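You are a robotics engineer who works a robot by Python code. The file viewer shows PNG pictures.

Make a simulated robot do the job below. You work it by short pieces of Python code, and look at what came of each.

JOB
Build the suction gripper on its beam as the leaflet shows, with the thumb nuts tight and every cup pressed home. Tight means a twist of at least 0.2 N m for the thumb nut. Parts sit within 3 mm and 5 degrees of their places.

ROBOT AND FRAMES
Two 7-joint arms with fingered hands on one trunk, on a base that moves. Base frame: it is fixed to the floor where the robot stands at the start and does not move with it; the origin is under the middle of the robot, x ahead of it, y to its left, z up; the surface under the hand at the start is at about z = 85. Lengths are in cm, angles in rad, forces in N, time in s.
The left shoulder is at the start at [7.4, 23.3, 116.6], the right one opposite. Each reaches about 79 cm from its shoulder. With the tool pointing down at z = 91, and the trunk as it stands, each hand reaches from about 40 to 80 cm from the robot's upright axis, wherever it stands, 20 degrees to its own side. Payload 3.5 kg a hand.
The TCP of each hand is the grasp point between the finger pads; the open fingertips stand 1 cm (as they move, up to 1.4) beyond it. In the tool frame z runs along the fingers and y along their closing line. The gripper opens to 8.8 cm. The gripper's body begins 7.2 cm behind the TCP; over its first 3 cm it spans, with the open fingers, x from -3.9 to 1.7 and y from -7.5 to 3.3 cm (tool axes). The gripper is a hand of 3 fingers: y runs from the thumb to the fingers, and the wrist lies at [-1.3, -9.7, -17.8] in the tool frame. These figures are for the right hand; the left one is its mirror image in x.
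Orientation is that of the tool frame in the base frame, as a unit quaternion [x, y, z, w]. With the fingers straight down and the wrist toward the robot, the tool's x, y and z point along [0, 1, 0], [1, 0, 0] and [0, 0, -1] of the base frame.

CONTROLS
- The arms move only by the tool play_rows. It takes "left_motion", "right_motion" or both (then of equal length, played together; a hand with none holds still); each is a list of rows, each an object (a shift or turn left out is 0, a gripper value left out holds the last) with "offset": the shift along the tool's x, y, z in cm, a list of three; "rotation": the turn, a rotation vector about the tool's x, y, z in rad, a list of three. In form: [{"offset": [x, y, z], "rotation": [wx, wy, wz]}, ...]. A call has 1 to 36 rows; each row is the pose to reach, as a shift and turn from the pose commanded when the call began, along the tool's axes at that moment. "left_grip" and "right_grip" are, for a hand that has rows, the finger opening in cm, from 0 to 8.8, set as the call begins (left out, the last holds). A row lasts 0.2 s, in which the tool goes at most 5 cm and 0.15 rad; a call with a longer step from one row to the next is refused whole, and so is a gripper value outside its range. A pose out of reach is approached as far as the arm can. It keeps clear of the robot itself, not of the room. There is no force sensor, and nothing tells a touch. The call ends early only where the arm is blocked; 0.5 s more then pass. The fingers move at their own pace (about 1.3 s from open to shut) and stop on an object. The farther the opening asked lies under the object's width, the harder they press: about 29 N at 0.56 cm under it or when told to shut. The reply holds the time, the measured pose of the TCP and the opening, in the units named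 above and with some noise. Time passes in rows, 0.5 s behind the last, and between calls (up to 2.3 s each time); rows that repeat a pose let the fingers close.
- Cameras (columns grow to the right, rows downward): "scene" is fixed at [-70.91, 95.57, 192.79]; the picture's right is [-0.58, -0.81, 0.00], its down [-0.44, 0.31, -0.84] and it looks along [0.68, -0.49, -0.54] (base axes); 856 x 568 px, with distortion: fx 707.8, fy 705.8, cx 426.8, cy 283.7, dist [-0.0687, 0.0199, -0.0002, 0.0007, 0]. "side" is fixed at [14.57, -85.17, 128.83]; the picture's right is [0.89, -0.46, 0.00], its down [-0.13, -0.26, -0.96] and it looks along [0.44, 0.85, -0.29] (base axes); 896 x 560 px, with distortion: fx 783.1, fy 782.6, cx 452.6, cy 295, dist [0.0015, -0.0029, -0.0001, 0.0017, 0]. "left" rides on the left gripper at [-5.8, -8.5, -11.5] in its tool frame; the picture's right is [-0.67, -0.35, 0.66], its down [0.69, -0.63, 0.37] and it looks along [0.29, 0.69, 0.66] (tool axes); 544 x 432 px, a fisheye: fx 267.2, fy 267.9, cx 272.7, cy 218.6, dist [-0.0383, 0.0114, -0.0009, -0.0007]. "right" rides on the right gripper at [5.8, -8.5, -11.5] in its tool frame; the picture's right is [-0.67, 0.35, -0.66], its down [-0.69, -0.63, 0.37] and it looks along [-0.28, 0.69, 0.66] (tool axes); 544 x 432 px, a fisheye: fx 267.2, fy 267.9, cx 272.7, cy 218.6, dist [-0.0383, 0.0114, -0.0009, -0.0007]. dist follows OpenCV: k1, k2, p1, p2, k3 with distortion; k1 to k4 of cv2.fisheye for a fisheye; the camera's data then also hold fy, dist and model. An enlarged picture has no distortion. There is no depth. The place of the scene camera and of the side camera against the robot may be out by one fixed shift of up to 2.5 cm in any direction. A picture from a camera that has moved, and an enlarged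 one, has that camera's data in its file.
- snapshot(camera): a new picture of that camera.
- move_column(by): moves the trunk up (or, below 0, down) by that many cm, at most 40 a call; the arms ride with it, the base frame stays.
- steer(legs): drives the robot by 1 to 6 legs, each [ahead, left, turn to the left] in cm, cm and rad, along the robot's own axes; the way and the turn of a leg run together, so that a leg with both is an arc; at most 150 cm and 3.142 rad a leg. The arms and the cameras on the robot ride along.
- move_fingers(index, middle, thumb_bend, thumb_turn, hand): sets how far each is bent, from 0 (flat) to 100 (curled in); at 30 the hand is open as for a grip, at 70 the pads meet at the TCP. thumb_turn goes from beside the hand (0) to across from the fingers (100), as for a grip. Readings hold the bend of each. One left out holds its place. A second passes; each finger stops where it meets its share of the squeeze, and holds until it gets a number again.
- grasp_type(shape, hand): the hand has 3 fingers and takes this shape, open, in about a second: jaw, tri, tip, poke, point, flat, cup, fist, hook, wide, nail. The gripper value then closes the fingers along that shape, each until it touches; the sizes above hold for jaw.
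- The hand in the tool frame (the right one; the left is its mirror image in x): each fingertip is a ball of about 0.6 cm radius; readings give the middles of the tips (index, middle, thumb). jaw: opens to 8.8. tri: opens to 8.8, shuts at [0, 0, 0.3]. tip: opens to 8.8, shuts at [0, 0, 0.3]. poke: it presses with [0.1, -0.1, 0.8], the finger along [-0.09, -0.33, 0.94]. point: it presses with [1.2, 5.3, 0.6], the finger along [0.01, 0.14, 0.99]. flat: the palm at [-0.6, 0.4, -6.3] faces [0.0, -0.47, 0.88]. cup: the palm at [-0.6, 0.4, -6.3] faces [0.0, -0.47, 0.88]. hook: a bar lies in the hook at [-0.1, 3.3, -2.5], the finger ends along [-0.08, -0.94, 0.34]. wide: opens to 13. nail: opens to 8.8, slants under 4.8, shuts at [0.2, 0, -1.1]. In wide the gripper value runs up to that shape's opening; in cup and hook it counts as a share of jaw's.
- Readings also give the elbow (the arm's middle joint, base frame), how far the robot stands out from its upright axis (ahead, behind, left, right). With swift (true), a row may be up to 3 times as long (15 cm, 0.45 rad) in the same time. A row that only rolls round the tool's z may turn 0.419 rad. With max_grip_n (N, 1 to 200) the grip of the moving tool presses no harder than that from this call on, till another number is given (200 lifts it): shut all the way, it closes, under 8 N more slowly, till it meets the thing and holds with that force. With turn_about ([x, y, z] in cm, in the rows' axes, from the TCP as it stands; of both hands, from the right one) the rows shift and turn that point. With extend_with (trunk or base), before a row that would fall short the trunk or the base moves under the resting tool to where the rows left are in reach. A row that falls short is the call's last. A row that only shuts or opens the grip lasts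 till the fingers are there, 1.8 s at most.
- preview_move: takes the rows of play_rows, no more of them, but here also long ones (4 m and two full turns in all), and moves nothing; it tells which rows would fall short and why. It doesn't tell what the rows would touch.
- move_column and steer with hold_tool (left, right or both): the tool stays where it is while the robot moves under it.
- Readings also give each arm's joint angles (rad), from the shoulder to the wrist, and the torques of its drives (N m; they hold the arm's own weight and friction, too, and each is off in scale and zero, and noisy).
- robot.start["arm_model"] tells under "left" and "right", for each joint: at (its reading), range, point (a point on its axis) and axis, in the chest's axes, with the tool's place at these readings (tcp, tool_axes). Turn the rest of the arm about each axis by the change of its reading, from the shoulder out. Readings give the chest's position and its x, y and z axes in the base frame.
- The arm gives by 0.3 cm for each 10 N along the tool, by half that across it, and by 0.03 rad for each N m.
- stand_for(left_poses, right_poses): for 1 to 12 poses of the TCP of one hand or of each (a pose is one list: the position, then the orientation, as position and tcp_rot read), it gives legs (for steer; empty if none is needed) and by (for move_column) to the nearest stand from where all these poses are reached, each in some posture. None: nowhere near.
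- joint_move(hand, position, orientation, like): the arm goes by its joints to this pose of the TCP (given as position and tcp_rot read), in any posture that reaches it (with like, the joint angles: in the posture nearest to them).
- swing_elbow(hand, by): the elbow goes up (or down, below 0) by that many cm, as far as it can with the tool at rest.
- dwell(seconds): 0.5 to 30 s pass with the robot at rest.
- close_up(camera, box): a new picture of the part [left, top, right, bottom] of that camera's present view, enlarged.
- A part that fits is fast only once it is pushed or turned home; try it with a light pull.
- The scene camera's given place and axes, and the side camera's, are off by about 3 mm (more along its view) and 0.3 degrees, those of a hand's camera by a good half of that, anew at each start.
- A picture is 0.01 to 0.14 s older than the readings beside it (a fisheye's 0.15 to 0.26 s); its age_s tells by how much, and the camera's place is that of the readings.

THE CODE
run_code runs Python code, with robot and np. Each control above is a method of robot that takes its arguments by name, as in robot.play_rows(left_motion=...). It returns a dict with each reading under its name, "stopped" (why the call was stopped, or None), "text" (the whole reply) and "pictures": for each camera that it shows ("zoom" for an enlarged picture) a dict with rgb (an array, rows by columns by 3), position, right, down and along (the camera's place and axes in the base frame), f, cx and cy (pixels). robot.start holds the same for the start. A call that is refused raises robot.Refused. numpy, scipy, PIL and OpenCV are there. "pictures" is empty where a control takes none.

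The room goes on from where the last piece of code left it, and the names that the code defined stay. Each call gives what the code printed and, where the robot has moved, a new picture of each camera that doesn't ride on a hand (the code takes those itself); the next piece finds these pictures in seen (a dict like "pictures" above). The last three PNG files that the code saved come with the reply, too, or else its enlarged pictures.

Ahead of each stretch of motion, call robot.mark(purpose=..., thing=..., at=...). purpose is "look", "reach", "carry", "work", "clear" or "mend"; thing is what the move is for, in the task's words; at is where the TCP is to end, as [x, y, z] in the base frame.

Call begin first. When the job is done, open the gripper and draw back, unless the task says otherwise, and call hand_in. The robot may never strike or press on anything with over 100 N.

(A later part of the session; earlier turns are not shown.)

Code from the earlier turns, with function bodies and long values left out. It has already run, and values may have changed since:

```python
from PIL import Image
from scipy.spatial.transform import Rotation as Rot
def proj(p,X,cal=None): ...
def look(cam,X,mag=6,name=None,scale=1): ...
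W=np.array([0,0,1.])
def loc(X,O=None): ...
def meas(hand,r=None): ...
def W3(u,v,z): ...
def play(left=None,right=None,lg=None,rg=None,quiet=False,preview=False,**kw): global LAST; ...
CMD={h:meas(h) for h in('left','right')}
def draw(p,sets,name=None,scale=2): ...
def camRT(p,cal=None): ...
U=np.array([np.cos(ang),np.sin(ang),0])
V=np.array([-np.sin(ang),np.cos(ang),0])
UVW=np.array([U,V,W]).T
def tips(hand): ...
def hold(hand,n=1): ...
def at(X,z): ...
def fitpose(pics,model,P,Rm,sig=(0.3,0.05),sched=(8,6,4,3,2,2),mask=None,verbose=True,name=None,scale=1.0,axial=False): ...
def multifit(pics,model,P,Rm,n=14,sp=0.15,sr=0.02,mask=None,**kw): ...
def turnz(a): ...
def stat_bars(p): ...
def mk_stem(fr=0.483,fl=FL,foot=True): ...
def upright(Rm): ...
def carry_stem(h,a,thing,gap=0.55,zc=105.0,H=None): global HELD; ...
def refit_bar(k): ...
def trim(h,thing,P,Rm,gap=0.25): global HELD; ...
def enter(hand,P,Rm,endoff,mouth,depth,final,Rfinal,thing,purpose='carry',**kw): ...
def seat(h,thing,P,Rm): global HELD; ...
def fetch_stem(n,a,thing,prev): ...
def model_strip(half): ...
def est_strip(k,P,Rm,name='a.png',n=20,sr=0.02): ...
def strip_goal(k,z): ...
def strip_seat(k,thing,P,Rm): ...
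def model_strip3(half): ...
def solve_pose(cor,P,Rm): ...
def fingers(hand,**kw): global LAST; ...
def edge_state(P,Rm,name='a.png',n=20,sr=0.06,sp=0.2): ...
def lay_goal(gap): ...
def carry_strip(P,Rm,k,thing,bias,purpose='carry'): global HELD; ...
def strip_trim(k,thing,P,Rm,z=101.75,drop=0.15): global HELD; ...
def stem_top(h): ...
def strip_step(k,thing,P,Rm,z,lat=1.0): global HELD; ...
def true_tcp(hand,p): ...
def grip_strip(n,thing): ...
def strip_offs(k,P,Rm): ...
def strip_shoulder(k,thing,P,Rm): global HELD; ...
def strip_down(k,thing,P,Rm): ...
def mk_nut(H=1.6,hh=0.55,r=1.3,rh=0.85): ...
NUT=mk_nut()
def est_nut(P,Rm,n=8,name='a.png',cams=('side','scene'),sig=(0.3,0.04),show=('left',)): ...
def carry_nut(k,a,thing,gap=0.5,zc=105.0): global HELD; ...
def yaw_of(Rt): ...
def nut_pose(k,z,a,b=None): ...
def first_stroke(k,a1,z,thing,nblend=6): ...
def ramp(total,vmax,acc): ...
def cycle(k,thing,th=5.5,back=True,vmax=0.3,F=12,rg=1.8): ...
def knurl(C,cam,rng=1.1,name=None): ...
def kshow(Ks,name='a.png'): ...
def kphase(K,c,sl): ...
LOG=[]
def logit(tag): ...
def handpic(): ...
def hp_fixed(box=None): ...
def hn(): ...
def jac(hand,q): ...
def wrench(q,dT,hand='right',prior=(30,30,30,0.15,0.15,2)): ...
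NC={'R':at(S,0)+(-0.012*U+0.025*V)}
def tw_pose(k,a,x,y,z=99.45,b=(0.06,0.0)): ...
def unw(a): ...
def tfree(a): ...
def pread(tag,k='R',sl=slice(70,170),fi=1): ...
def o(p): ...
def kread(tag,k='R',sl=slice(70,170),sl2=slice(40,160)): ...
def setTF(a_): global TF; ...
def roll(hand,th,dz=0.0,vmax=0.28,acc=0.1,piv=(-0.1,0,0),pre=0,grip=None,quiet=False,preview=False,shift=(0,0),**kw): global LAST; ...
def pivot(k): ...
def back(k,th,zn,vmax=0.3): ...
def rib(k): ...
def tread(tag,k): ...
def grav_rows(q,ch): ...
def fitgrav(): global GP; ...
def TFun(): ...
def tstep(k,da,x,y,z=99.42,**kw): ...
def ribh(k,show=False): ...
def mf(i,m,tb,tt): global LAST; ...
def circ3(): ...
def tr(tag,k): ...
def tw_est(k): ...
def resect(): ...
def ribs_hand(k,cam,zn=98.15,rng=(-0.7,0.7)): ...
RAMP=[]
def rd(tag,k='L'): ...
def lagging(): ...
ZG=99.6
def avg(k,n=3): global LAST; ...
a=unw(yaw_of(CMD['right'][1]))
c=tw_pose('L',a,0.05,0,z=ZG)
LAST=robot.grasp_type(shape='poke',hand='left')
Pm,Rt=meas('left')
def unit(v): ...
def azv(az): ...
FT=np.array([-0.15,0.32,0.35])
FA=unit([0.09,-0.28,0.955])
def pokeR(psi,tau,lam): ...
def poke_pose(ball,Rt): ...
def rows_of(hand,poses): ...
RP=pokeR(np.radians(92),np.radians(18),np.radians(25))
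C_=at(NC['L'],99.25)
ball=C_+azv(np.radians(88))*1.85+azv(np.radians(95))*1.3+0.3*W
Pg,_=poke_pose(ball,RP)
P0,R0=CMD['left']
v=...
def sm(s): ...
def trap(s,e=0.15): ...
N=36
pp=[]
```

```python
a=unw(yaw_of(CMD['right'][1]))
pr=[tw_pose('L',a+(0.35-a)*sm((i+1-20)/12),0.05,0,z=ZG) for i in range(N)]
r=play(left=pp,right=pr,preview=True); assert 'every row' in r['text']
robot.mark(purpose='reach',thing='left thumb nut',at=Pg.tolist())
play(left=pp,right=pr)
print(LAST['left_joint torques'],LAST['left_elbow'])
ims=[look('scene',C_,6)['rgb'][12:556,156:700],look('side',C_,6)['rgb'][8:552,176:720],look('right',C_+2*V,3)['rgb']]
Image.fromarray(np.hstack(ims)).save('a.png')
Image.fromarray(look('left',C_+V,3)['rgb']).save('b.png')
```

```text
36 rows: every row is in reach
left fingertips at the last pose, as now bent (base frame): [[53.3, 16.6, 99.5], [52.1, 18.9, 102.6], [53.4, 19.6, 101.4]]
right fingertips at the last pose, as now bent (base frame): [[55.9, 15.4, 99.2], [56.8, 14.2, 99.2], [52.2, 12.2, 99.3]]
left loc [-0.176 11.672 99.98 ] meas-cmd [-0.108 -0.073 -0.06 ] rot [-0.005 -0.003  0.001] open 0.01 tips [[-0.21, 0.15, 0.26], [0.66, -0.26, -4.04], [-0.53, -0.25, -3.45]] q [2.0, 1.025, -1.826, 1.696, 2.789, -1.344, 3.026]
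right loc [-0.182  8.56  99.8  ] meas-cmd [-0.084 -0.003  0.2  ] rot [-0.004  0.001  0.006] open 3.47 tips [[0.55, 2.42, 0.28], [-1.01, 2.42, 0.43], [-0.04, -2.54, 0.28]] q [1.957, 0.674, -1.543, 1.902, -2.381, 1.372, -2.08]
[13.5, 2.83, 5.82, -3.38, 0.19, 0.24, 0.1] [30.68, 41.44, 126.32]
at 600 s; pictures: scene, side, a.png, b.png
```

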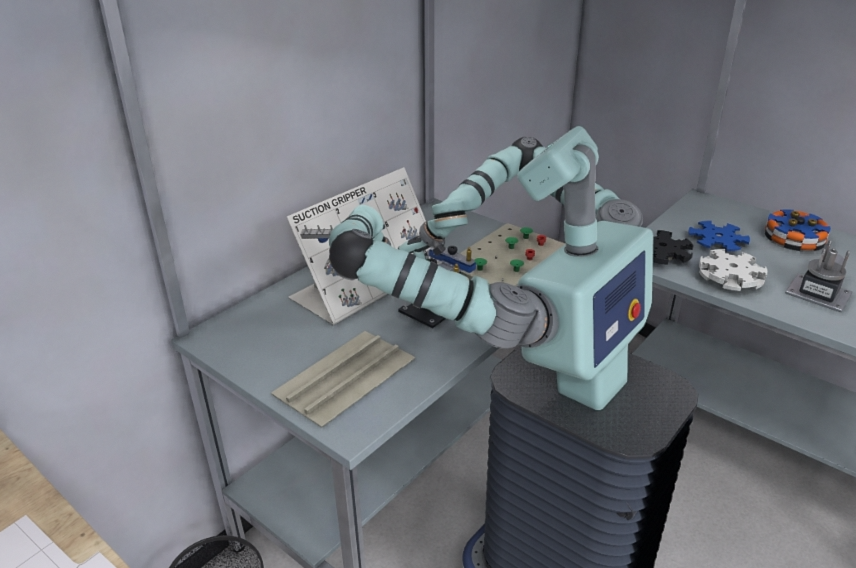

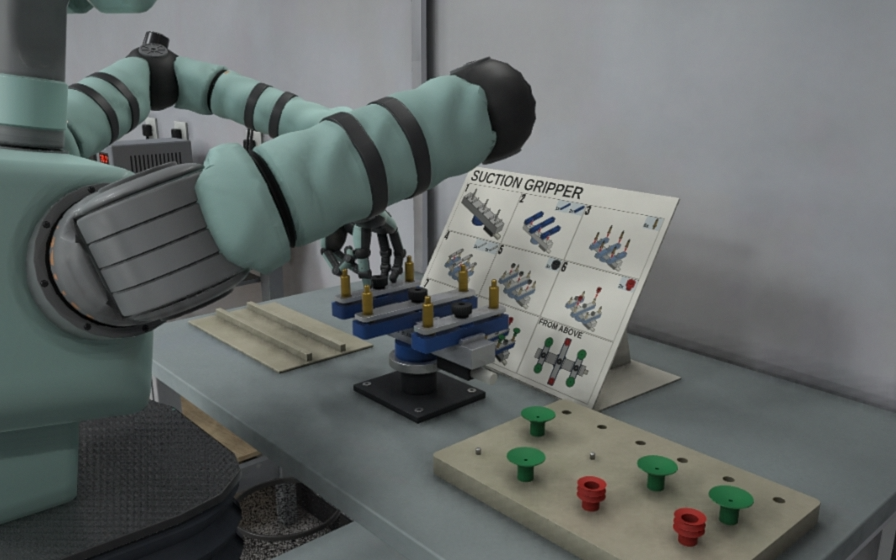

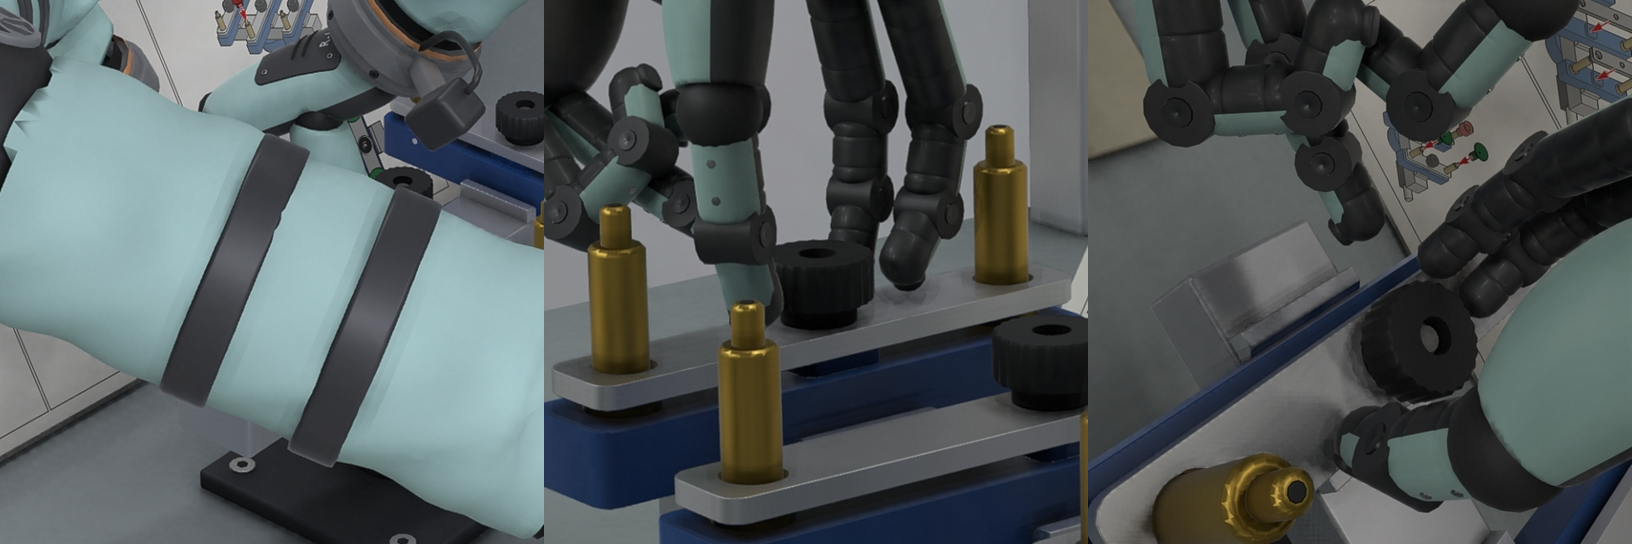

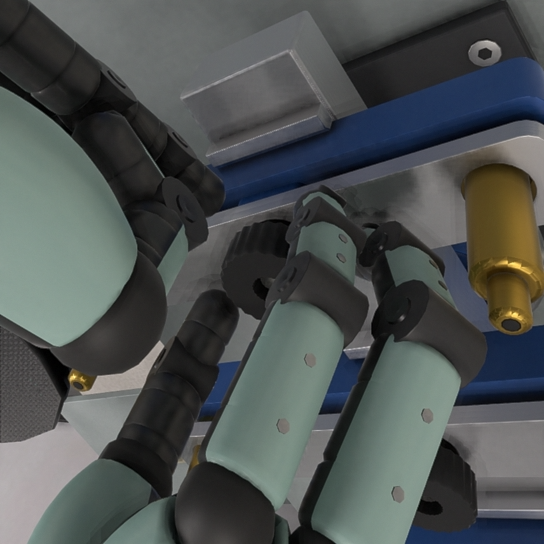

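```python
FT=np.array(LAST['left_fingertips'][0])
def ballring(p,B,r=0.55):
    d=unit(camRT(p)[1]-B); e1=unit(np.cross(d,W)); e2=np.cross(d,e1); t=np.linspace(0,2*np.pi,24,endpoint=False)[:,None]
    return B+r*(np.cos(t)*e1+np.sin(t)*e2)
def nutreg(p,k):
    q=dict(p,rgb=(255*(p['rgb']/255.)**0.5).astype(np.uint8)); Cc=at(NC[k],98.14)
    P1,R1=multifit([q],NUT,Cc,UVW,n=10,sp=0.12,sr=0.0,sig=(0.15,0.002)); P1,R1=fitpose([q],NUT,P1,UVW,sig=(0.1,0.002),sched=(4,3,3),verbose=False); return P1-Cc,q
def tipview(k,name='a.png',s=1.6):
    B=tips('left')[0]; ims=[]
    for cam,zm in(('right',4),('left',4),('side',6)):
        p=look(cam,(at(NC[k],99.2)+B)/2,zm); off,q=nutreg(p,k) if cam!='side' else (np.zeros(3),dict(p,rgb=(255*(p['rgb']/255.)**0.5).astype(np.uint8)))
        Cc=at(NC[k],98.14)+off; print(cam,'nut offset',(off@UVW).round(2))
        im=draw(q,[(proj(p,NUT(UVW.T@(camRT(p)[1]-Cc))[0]@UVW.T+Cc)[::2],(255,0,0)),(proj(p,ballring(p,B+off)),(255,255,0))]+[(proj(p,ballring(p,t+off)),(0,255,255)) for t in tips('right')],None,s if cam!='side' else 2.2)
        c=im.shape[1]//2; m=im.shape[0]//2; ims.append(im[m-320:m+320,c-320:c+320])
    Image.fromarray(np.hstack(ims)).save(name); d=(B-at(NC[k],0))@UVW; print('ball r %.2f az %.0f z %.2f'%(np.hypot(d[0],d[1]),np.degrees(np.arctan2(d[1],d[0])),B[2]))
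tipview('L')
```

```text
right nut offset [-0.08 -0.06 -0.11]
left nut offset [-0.22  0.19  0.02]
side nut offset [0. 0. 0.]
ball r 3.07 az 91 z 99.65
at 600 s; pictures: a.png
```

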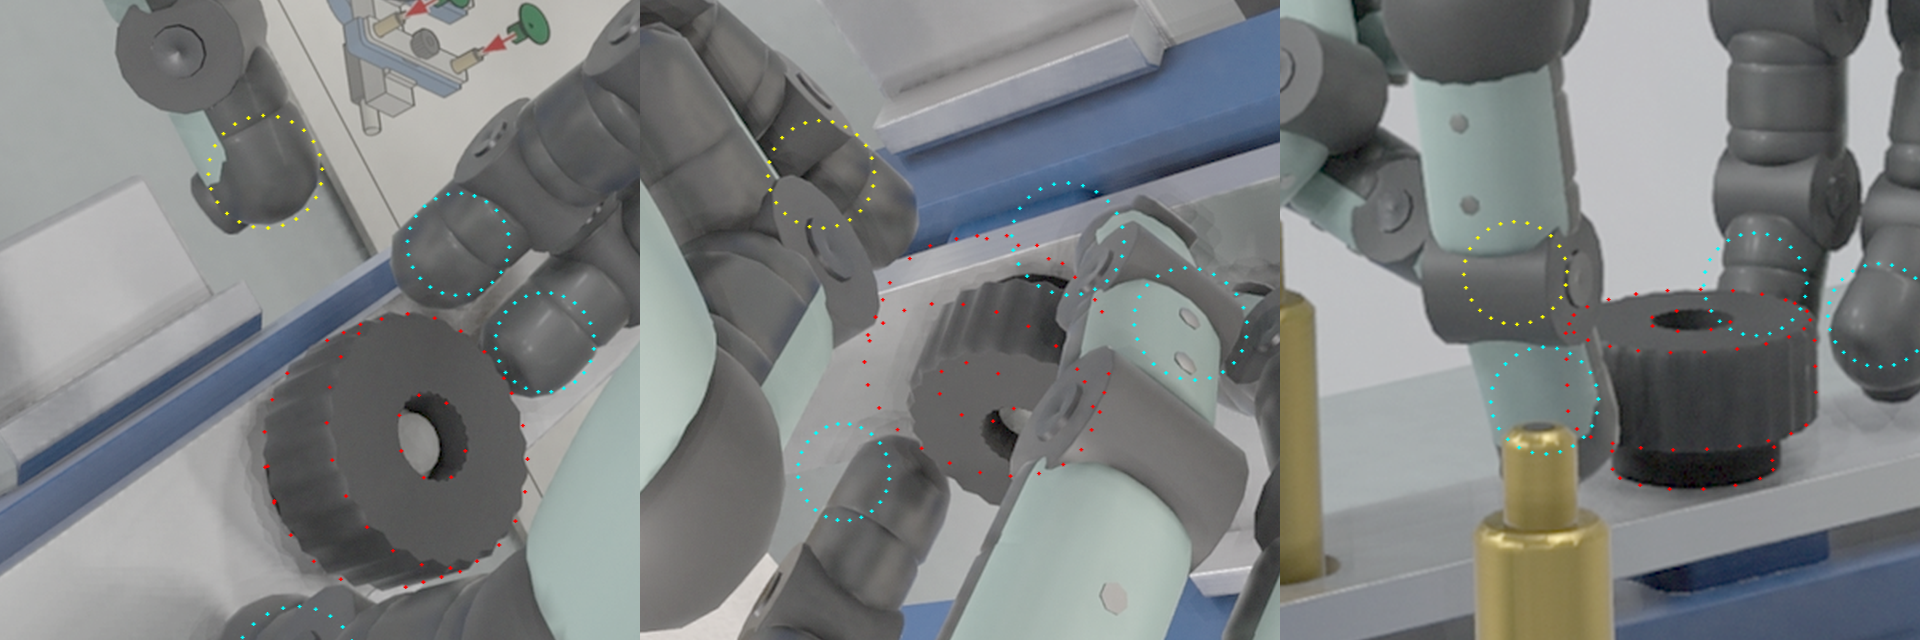

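```python
LB=[np.array(LAST['left_joint torques'])]
def lforce():
    w,sd,res=wrench(LAST['left_joint angles'],np.array(LAST['left_joint torques'])-np.mean(LB,0),hand='left',prior=(40,40,40,0.1,0.1,0.1))
    return meas('left')[1]@w[:3]
def rd2(tag,k):
    logit(tag); t,w,res=tw_est(k); ph=rib(k); a=unw(yaw_of(meas('right')[1]))
    o=dict(a=a,t=t,F=w[:3],side=ph['side'],scene=ph['scene'],r=ribs_hand(k,'right'),rim=ribh(k),lead=circ3()); RAMP.append(o)
    F=lforce(); B=tips('left')[0]; d=(B-at(NC[k],0))@UVW; az=np.arctan2(d[1],d[0]); Fl=F@UVW; n=-(F@azv(az)); tg=F@azv(az-np.pi/2)
    o.update(Fl=Fl,az=az,n=n,tg=tg,B=B)
    print(tag,'a %.2f Tr %.2f'%(a,t),'F',w[:3].round(1),'lead',o['lead'][2],'| sd %.3f/%d sc %.3f/%d r %.3f/%d rim %.3f/%.1f'%(*o['side'],*o['scene'],*o['r'],*o['rim']))
    print('     left F',Fl.round(1),'ball r %.2f az %.0f z %.2f'%(np.hypot(d[0],d[1]),np.degrees(az),B[2]),'N %.1f Ft %.1f Tl %.3f'%(n,tg,tg*0.013),'tip',LAST['left_fingertips'][0],'cmd-meas',((CMD['left'][0]-meas('left')[0])@UVW).round(2))
rd2('free','L')
robot.mark(purpose='work',thing='left thumb nut',at=CMD['right'][0].tolist())
play(right=hold('right'),rg=0,max_grip_n=200,quiet=True); LB.append(np.array(LAST['left_joint torques'])); rd2('grip','L')
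def rrows(k,da,x,y,n,z=None):
    z=ZG if z is None else z
    a0=unw(yaw_of(CMD['right'][1])); Pc,Rc=CMD['right']; p0=Rc.T@(Pc+0.06*U-at(NC[k],Pc[2]))
    return [tw_pose(k,a0-da*u,p0[0]+(x-p0[0])*u,p0[1]+(y-p0[1])*u,z=z) for u in np.arange(1,n+1)/n]
def lrows(dP,n): 
    P0,R0=CMD['left']; return [(P0+dP*u,R0) for u in np.arange(1,n+1)/n]
Bt=at(NC['L'],99.2)+azv(np.radians(92))*2.2
play(right=rrows('L',0.28,-0.12,-0.65,4),left=lrows(Bt-tips('left')[0],4),quiet=True); LB.append(np.array(LAST['left_joint torques'])); rd2('pre','L')
print(np.array(LB)); tipview('L')
```

```text
free a 0.36 Tr -0.01 F [0.3 0.2 0.5] lead [-18.  18.   4.] | sd -0.022/7 sc -0.000/0 r -0.085/42 rim -0.059/1.1
     left F [0. 0. 0.] ball r 3.07 az 91 z 99.65 N -0.0 Ft 0.0 Tl 0.000 tip [-0.21, 0.15, 0.26] cmd-meas [0.11 0.07 0.06]
grip a 0.36 Tr -0.00 F [-0.4 -0.2 -1.1] lead [-27.  36.  -3.] | sd 0.056/32 sc -0.000/0 r -0.102/19 rim -0.069/1.7
     left F [-0. -0. -0.] ball r 3.12 az 91 z 99.66 N 0.0 Ft -0.0 Tl -0.000 tip [-0.21, 0.15, 0.26] cmd-meas [0.11 0.02 0.05]
pre a 0.08 Tr 0.09 F [ -3.4 -10.9  -1.6] lead [-27.  42.  -8.] | sd 0.022/34 sc -0.000/0 r -0.087/13 rim -0.067/0.9
     left F [-0.1  0.7  0.7] ball r 2.34 az 94 z 99.32 N -0.7 Ft -0.1 Tl -0.001 tip [-0.21, 0.15, 0.26] cmd-meas [ 0.22 -0.12 -0.07]
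[[13.5   2.83  5.82 -3.38  0.19  0.24  0.1 ]
 [13.26  2.42  5.9  -3.67  0.25  0.14  0.06]
 [13.6   3.29  5.74 -3.69  0.28  0.14  0.05]]
right nut offset [-0.   -0.04 -0.17]
left nut offset [ 0.25  0.07 -0.13]
side nut offset [0. 0. 0.]
ball r 2.34 az 94 z 99.32
at 604 s; pictures: scene, side, a.png
```

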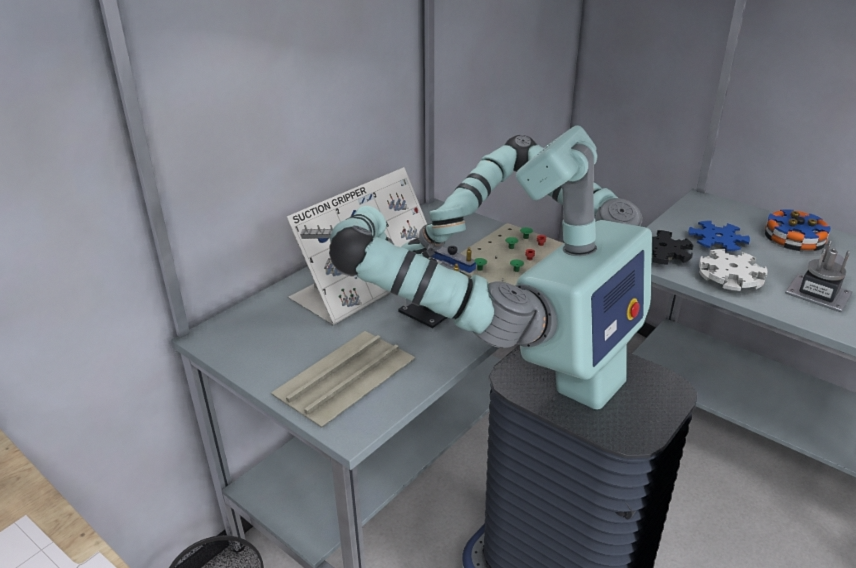

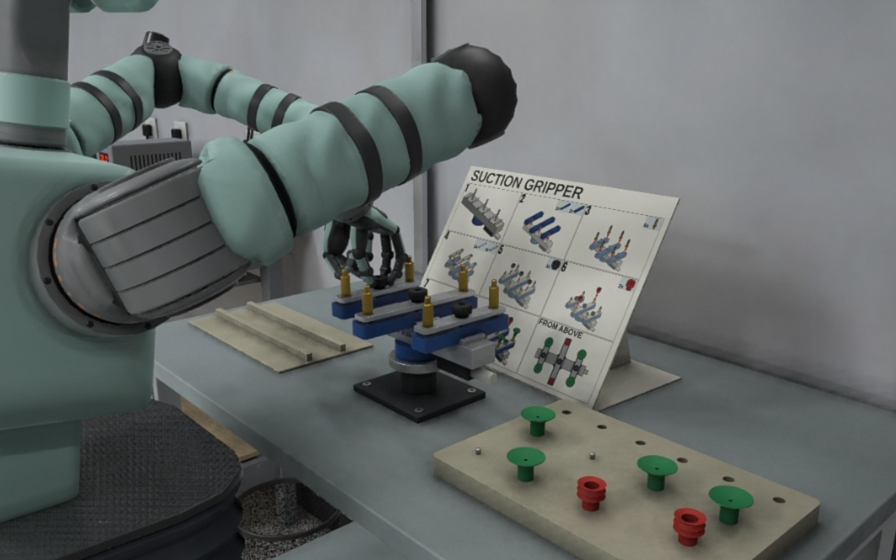

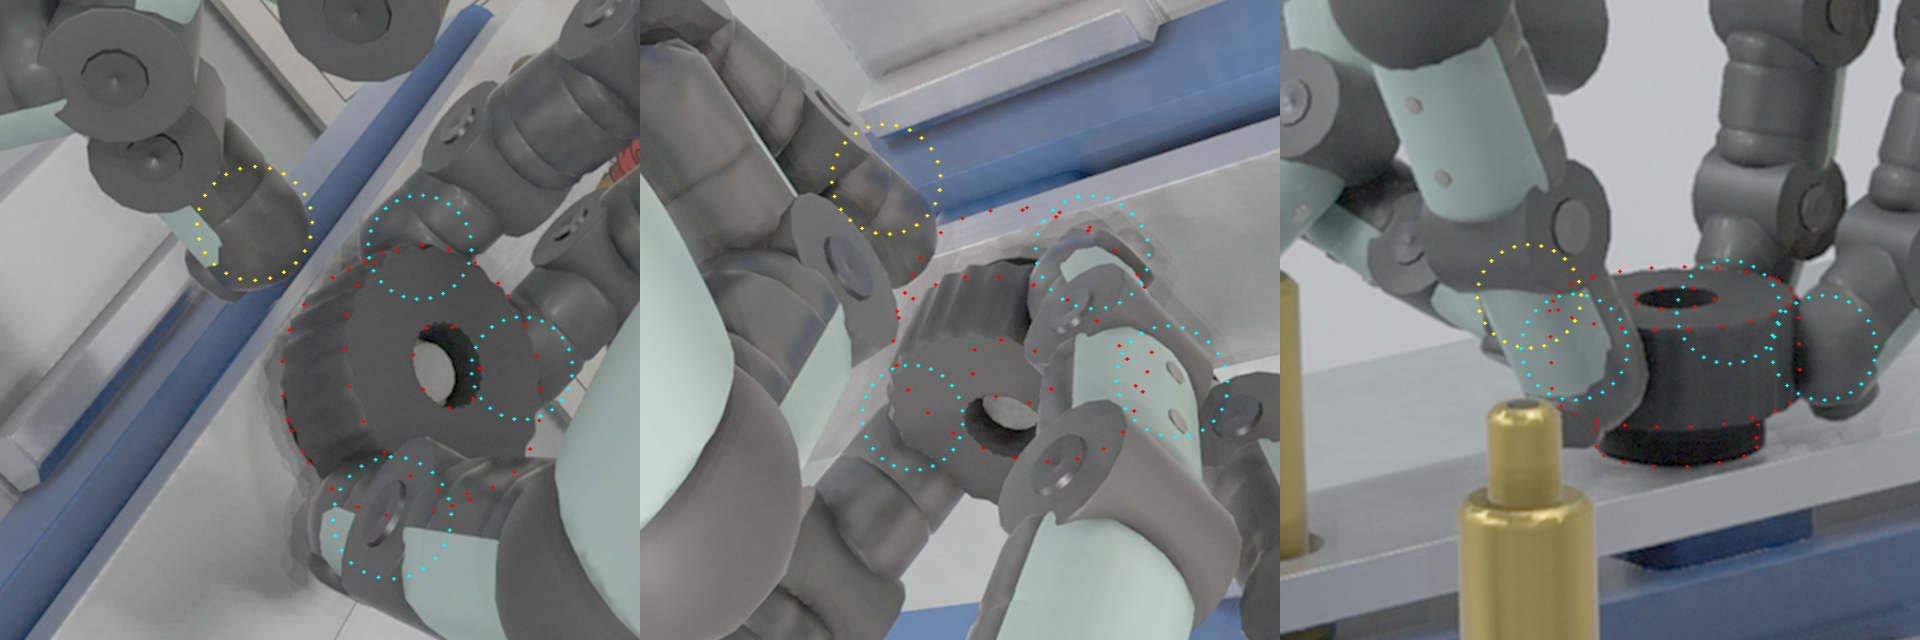

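```python
play(left=lrows(-0.85*V+0.15*U+0.05*W,3),quiet=True); rd2('touch','L')
tipview('L')
```

```text
touch a 0.08 Tr 0.05 F [ -8.6 -17.2  -2.2] lead [-25.  36.  64.] | sd 0.130/55 sc -0.000/0 r 0.105/7 rim -0.079/1.2
     left F [ 0.1 -4.7 -0.5] ball r 1.71 az 90 z 99.27 N 4.7 Ft 0.1 Tl 0.002 tip [-0.26, 0.21, 0.22] cmd-meas [ 0.2  -0.27 -0.01]
right nut offset [-0.17 -0.03 -0.07]
left nut offset [-0.14 -0.03  0.11]
side nut offset [0. 0. 0.]
ball r 1.71 az 90 z 99.27
at 605 s; pictures: scene, side, a.png
```

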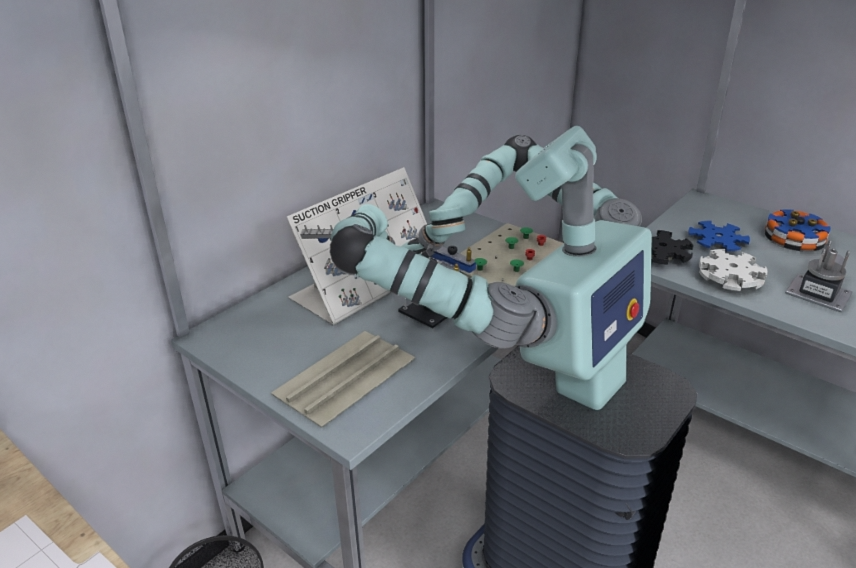

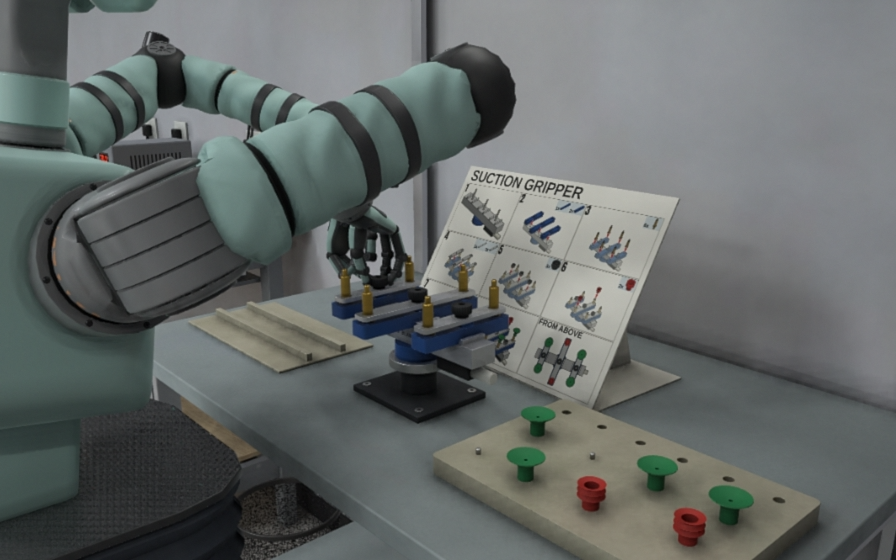

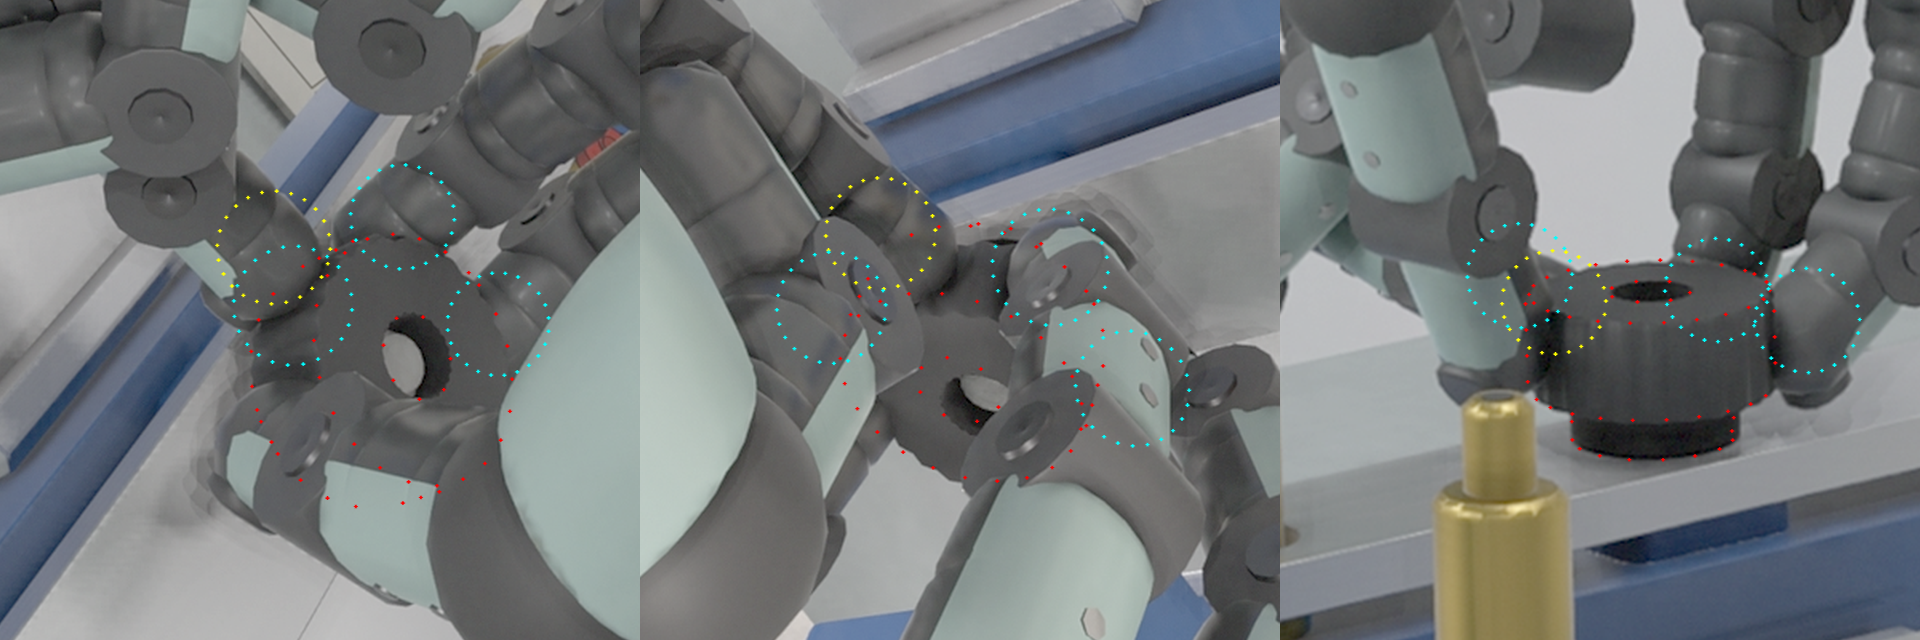

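```python
LAST=robot.dwell(seconds=0.5); rd2('hold','L'); print(LAST['right_fingertips'],LAST['right_bend'],LAST['left_fingertips'],LAST['chest position'])
for l in LOG[-5:]: print(l[0],l[1],l[3][:,0].round(3),(l[5][1].T@(l[5][0]-l[4][0])).round(2))
tipview('L')
```

```text
hold a 0.08 Tr 0.09 F [ -8.5 -15.4  -2.4] lead [-34.  32.  86.] | sd -0.116/71 sc -0.000/0 r -0.047/17 rim -0.068/0.9
     left F [-3.3 -7.7  0.7] ball r 1.79 az 85 z 99.30 N 8.0 Ft -2.6 Tl -0.034 tip [-0.18, 0.08, 0.26] cmd-meas [ 0.03 -0.46  0.06]
[[0.65, 1.39, 0.37], [-1.12, 1.41, 0.39], [1.37, -0.08, -0.38]] [62.0, 62.0, 68.0, 94.0] [[-0.18, 0.08, 0.26], [0.66, -0.26, -4.04], [-0.53, -0.25, -3.45]] [11.29, -1.82, 113.74]
free [ 1.957  0.674 -1.543  1.902 -2.381  1.372 -2.08 ] [ 0.956  0.251 -0.155] [-0.03  0.08  0.2 ]
grip [ 1.957  0.674 -1.543  1.902 -2.382  1.37  -2.079] [ 0.955  0.251 -0.155] [-0.07  0.07  0.15]
pre [ 2.016  0.604 -1.581  1.892 -2.44   1.567 -1.852] [ 0.955  0.251 -0.156] [-0.09 -0.43  0.05]
touch [ 2.014  0.604 -1.58   1.89  -2.44   1.564 -1.854] [ 0.955  0.251 -0.156] [-0.3  -0.61  0.1 ]
hold [ 2.016  0.606 -1.58   1.894 -2.438  1.567 -1.852] [ 0.955  0.251 -0.158] [-0.29 -0.65 -0.06]
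right nut offset [ 0.04  0.01 -0.14]
left nut offset [-0.17  0.01  0.03]
side nut offset [0. 0. 0.]
ball r 1.79 az 85 z 99.30
at 605 s; pictures: scene, side, a.png
```

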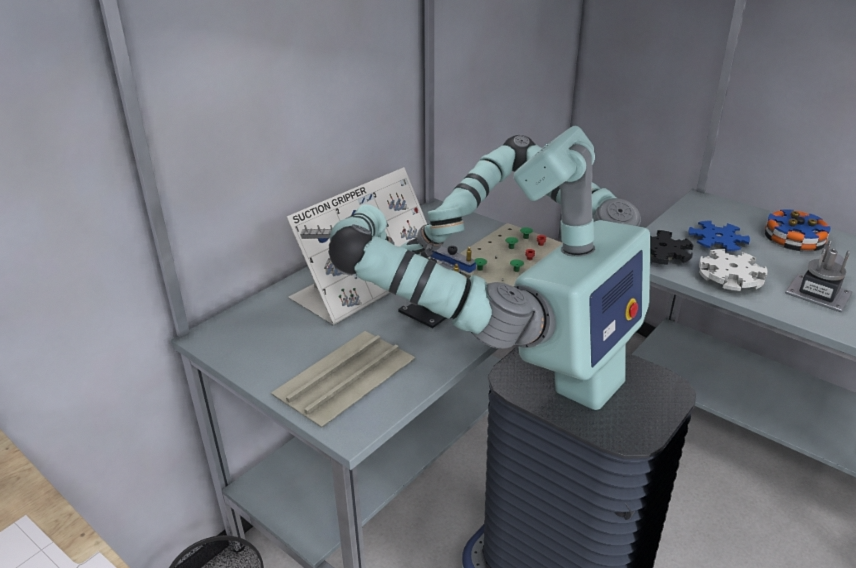

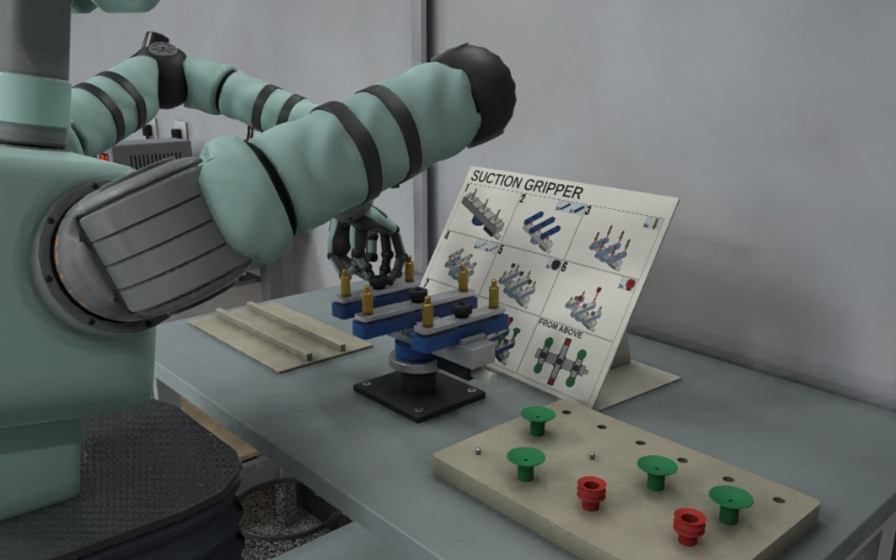

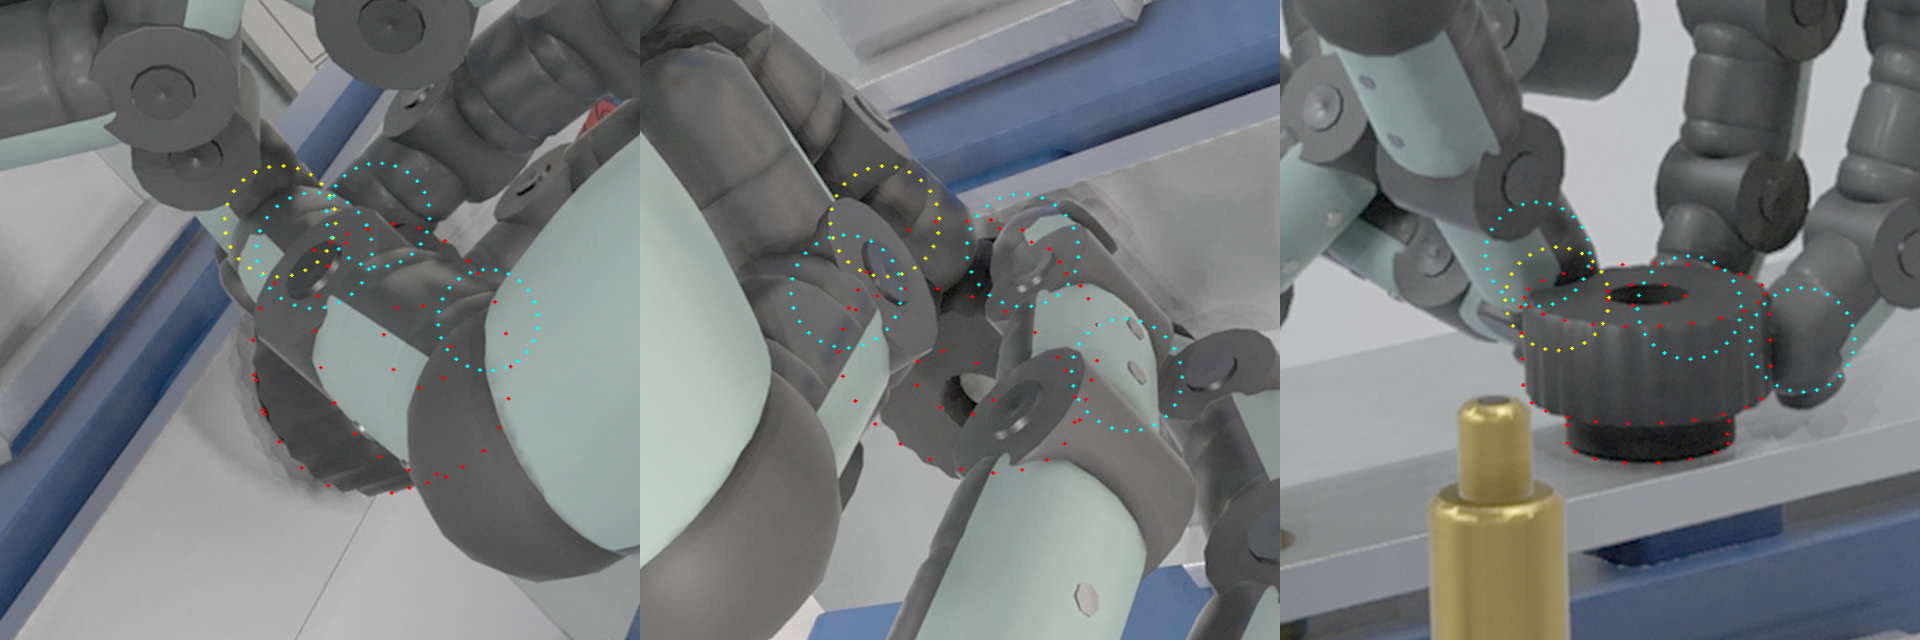

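```python
a=unw(yaw_of(CMD['right'][1])); c=tw_pose('L',a,0.05,0,z=ZG)
robot.mark(purpose='mend',thing='left thumb nut',at=c[0].tolist())
play(right=[((c[0]+CMD['right'][0])/2,c[1]),c,c,c],rg=4.2,quiet=True); rd2('open','L')
robot.mark(purpose='work',thing='left thumb nut',at=(CMD['left'][0]-V).tolist())
play(left=lrows(-0.55*V+0.3*U+0.1*W,3),quiet=True); rd2('push','L')
tipview('L')
```

```text
open a 0.07 Tr -0.04 F [0.4 0.5 0.9] lead [-14.  15.   3.] | sd 0.034/19 sc -0.000/0 r 0.060/53 rim 0.084/1.0
     left F [ 1.9 -8.1 -0. ] ball r 1.62 az 100 z 99.33 N 8.4 Ft 0.4 Tl 0.005 tip [-0.18, 0.22, 0.22] cmd-meas [ 0.42 -0.16 -0.05]
push a 0.08 Tr -0.03 F [0.  0.7 0.2] lead [-15.  15.   3.] | sd 0.013/24 sc -0.000/0 r 0.035/28 rim 0.082/0.8
     left F [  6.9 -20.2   1.3] ball r 1.62 az 92 z 99.28 N 20.4 Ft 6.3 Tl 0.081 tip [-0.21, 0.17, 0.32] cmd-meas [ 0.53 -0.84  0.07]
right nut offset [-0.04 -0.08 -0.06]
left nut offset [-0.07 -0.04  0.08]
side nut offset [0. 0. 0.]
ball r 1.62 az 92 z 99.28
at 608 s; pictures: scene, side, a.png
```

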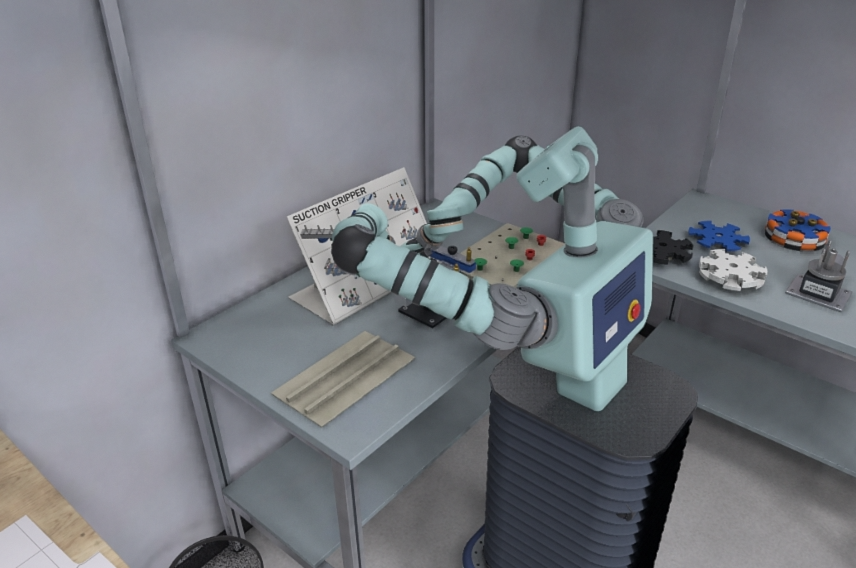

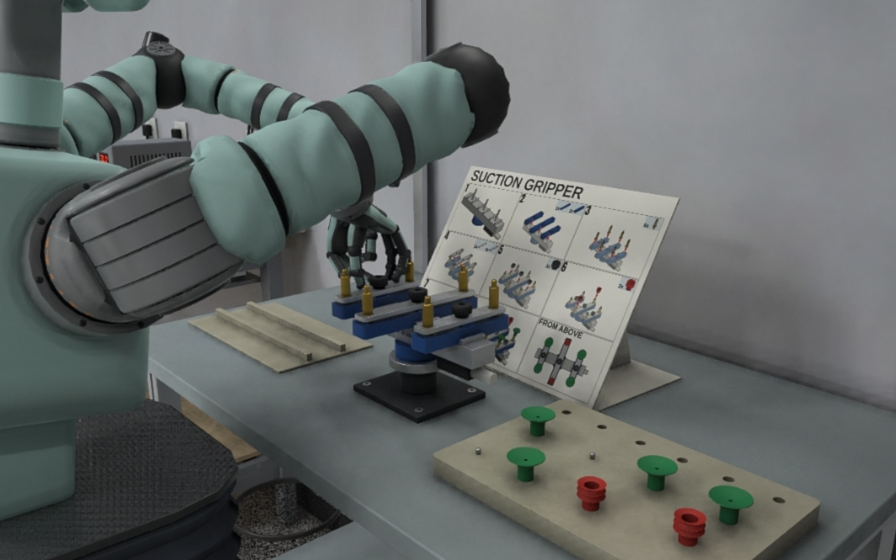

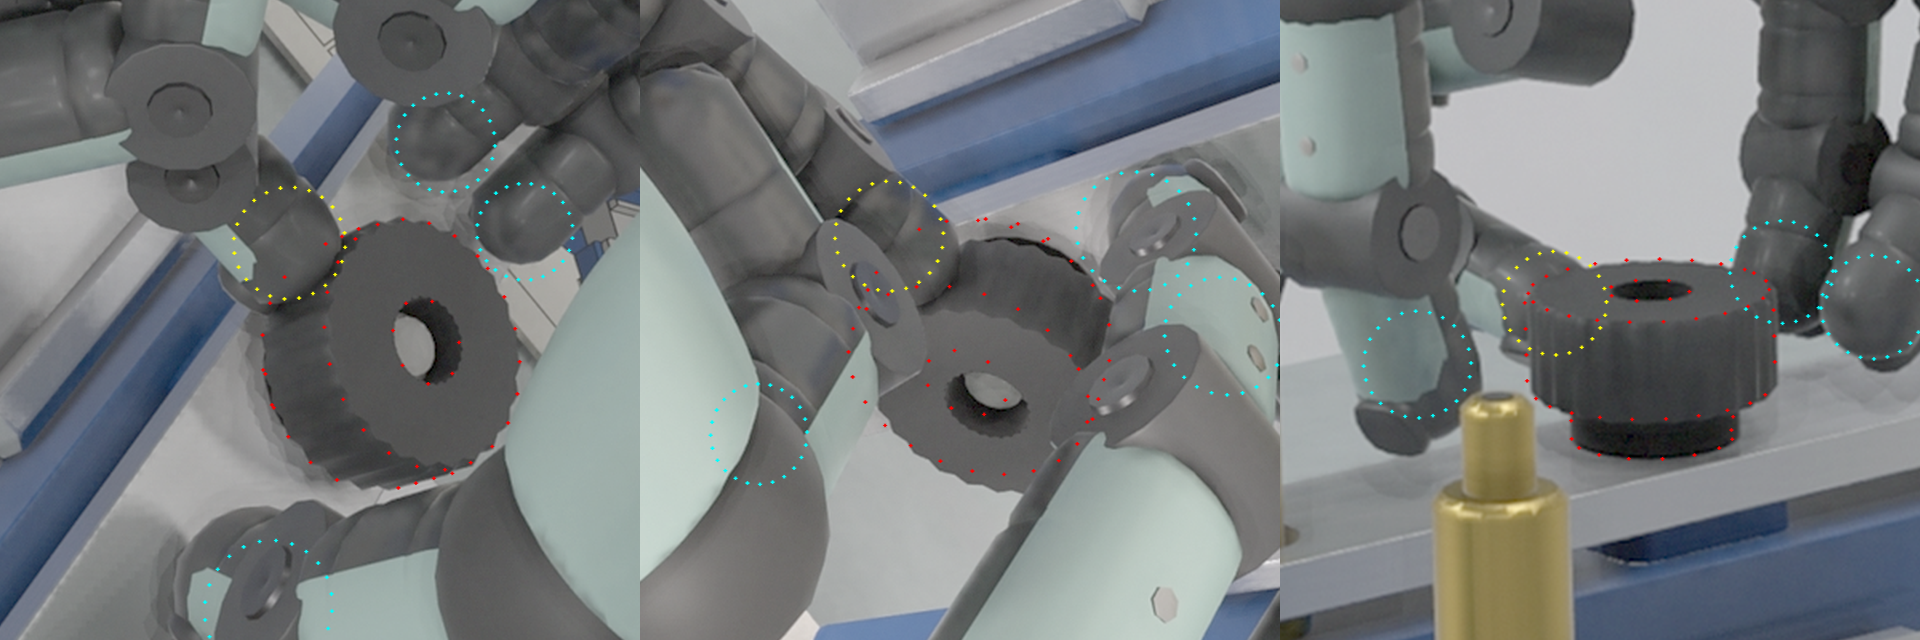

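```python
for i in range(2):
    play(left=lrows(-0.33*V+0.2*U,2),quiet=True); rd2('push','L')
    o=RAMP[-1]
    if LAST['stopped'] or o['n']<15: break
tipview('L')
```

```text
push a 0.08 Tr 0.01 F [-0.2 -0.  -0. ] lead [-15.  15.   3.] | sd 0.013/30 sc -0.000/0 r 0.038/26 rim 0.091/1.3
     left F [  9.8 -27.2  -2.1] ball r 1.60 az 91 z 99.49 N 27.4 Ft 9.3 Tl 0.121 tip [-0.09, 0.26, 0.27] cmd-meas [ 0.56 -1.09 -0.14]
push a 0.08 Tr -0.05 F [-0.2  0.7  0.5] lead [-15.  15.   3.] | sd 0.010/35 sc -0.000/0 r 0.039/28 rim 0.082/1.3
     left F [ 13.2 -33.2  -5.5] ball r 1.66 az 93 z 99.32 N 33.9 Ft 11.3 Tl 0.147 tip [-0.1, 0.53, 0.4] cmd-meas [ 0.72 -1.44 -0.25]
right nut offset [ 0.02  0.11 -0.04]
left nut offset [-0.14 -0.09  0.06]
side nut offset [0. 0. 0.]
ball r 1.66 az 93 z 99.32
at 609 s; pictures: scene, side, a.png
```

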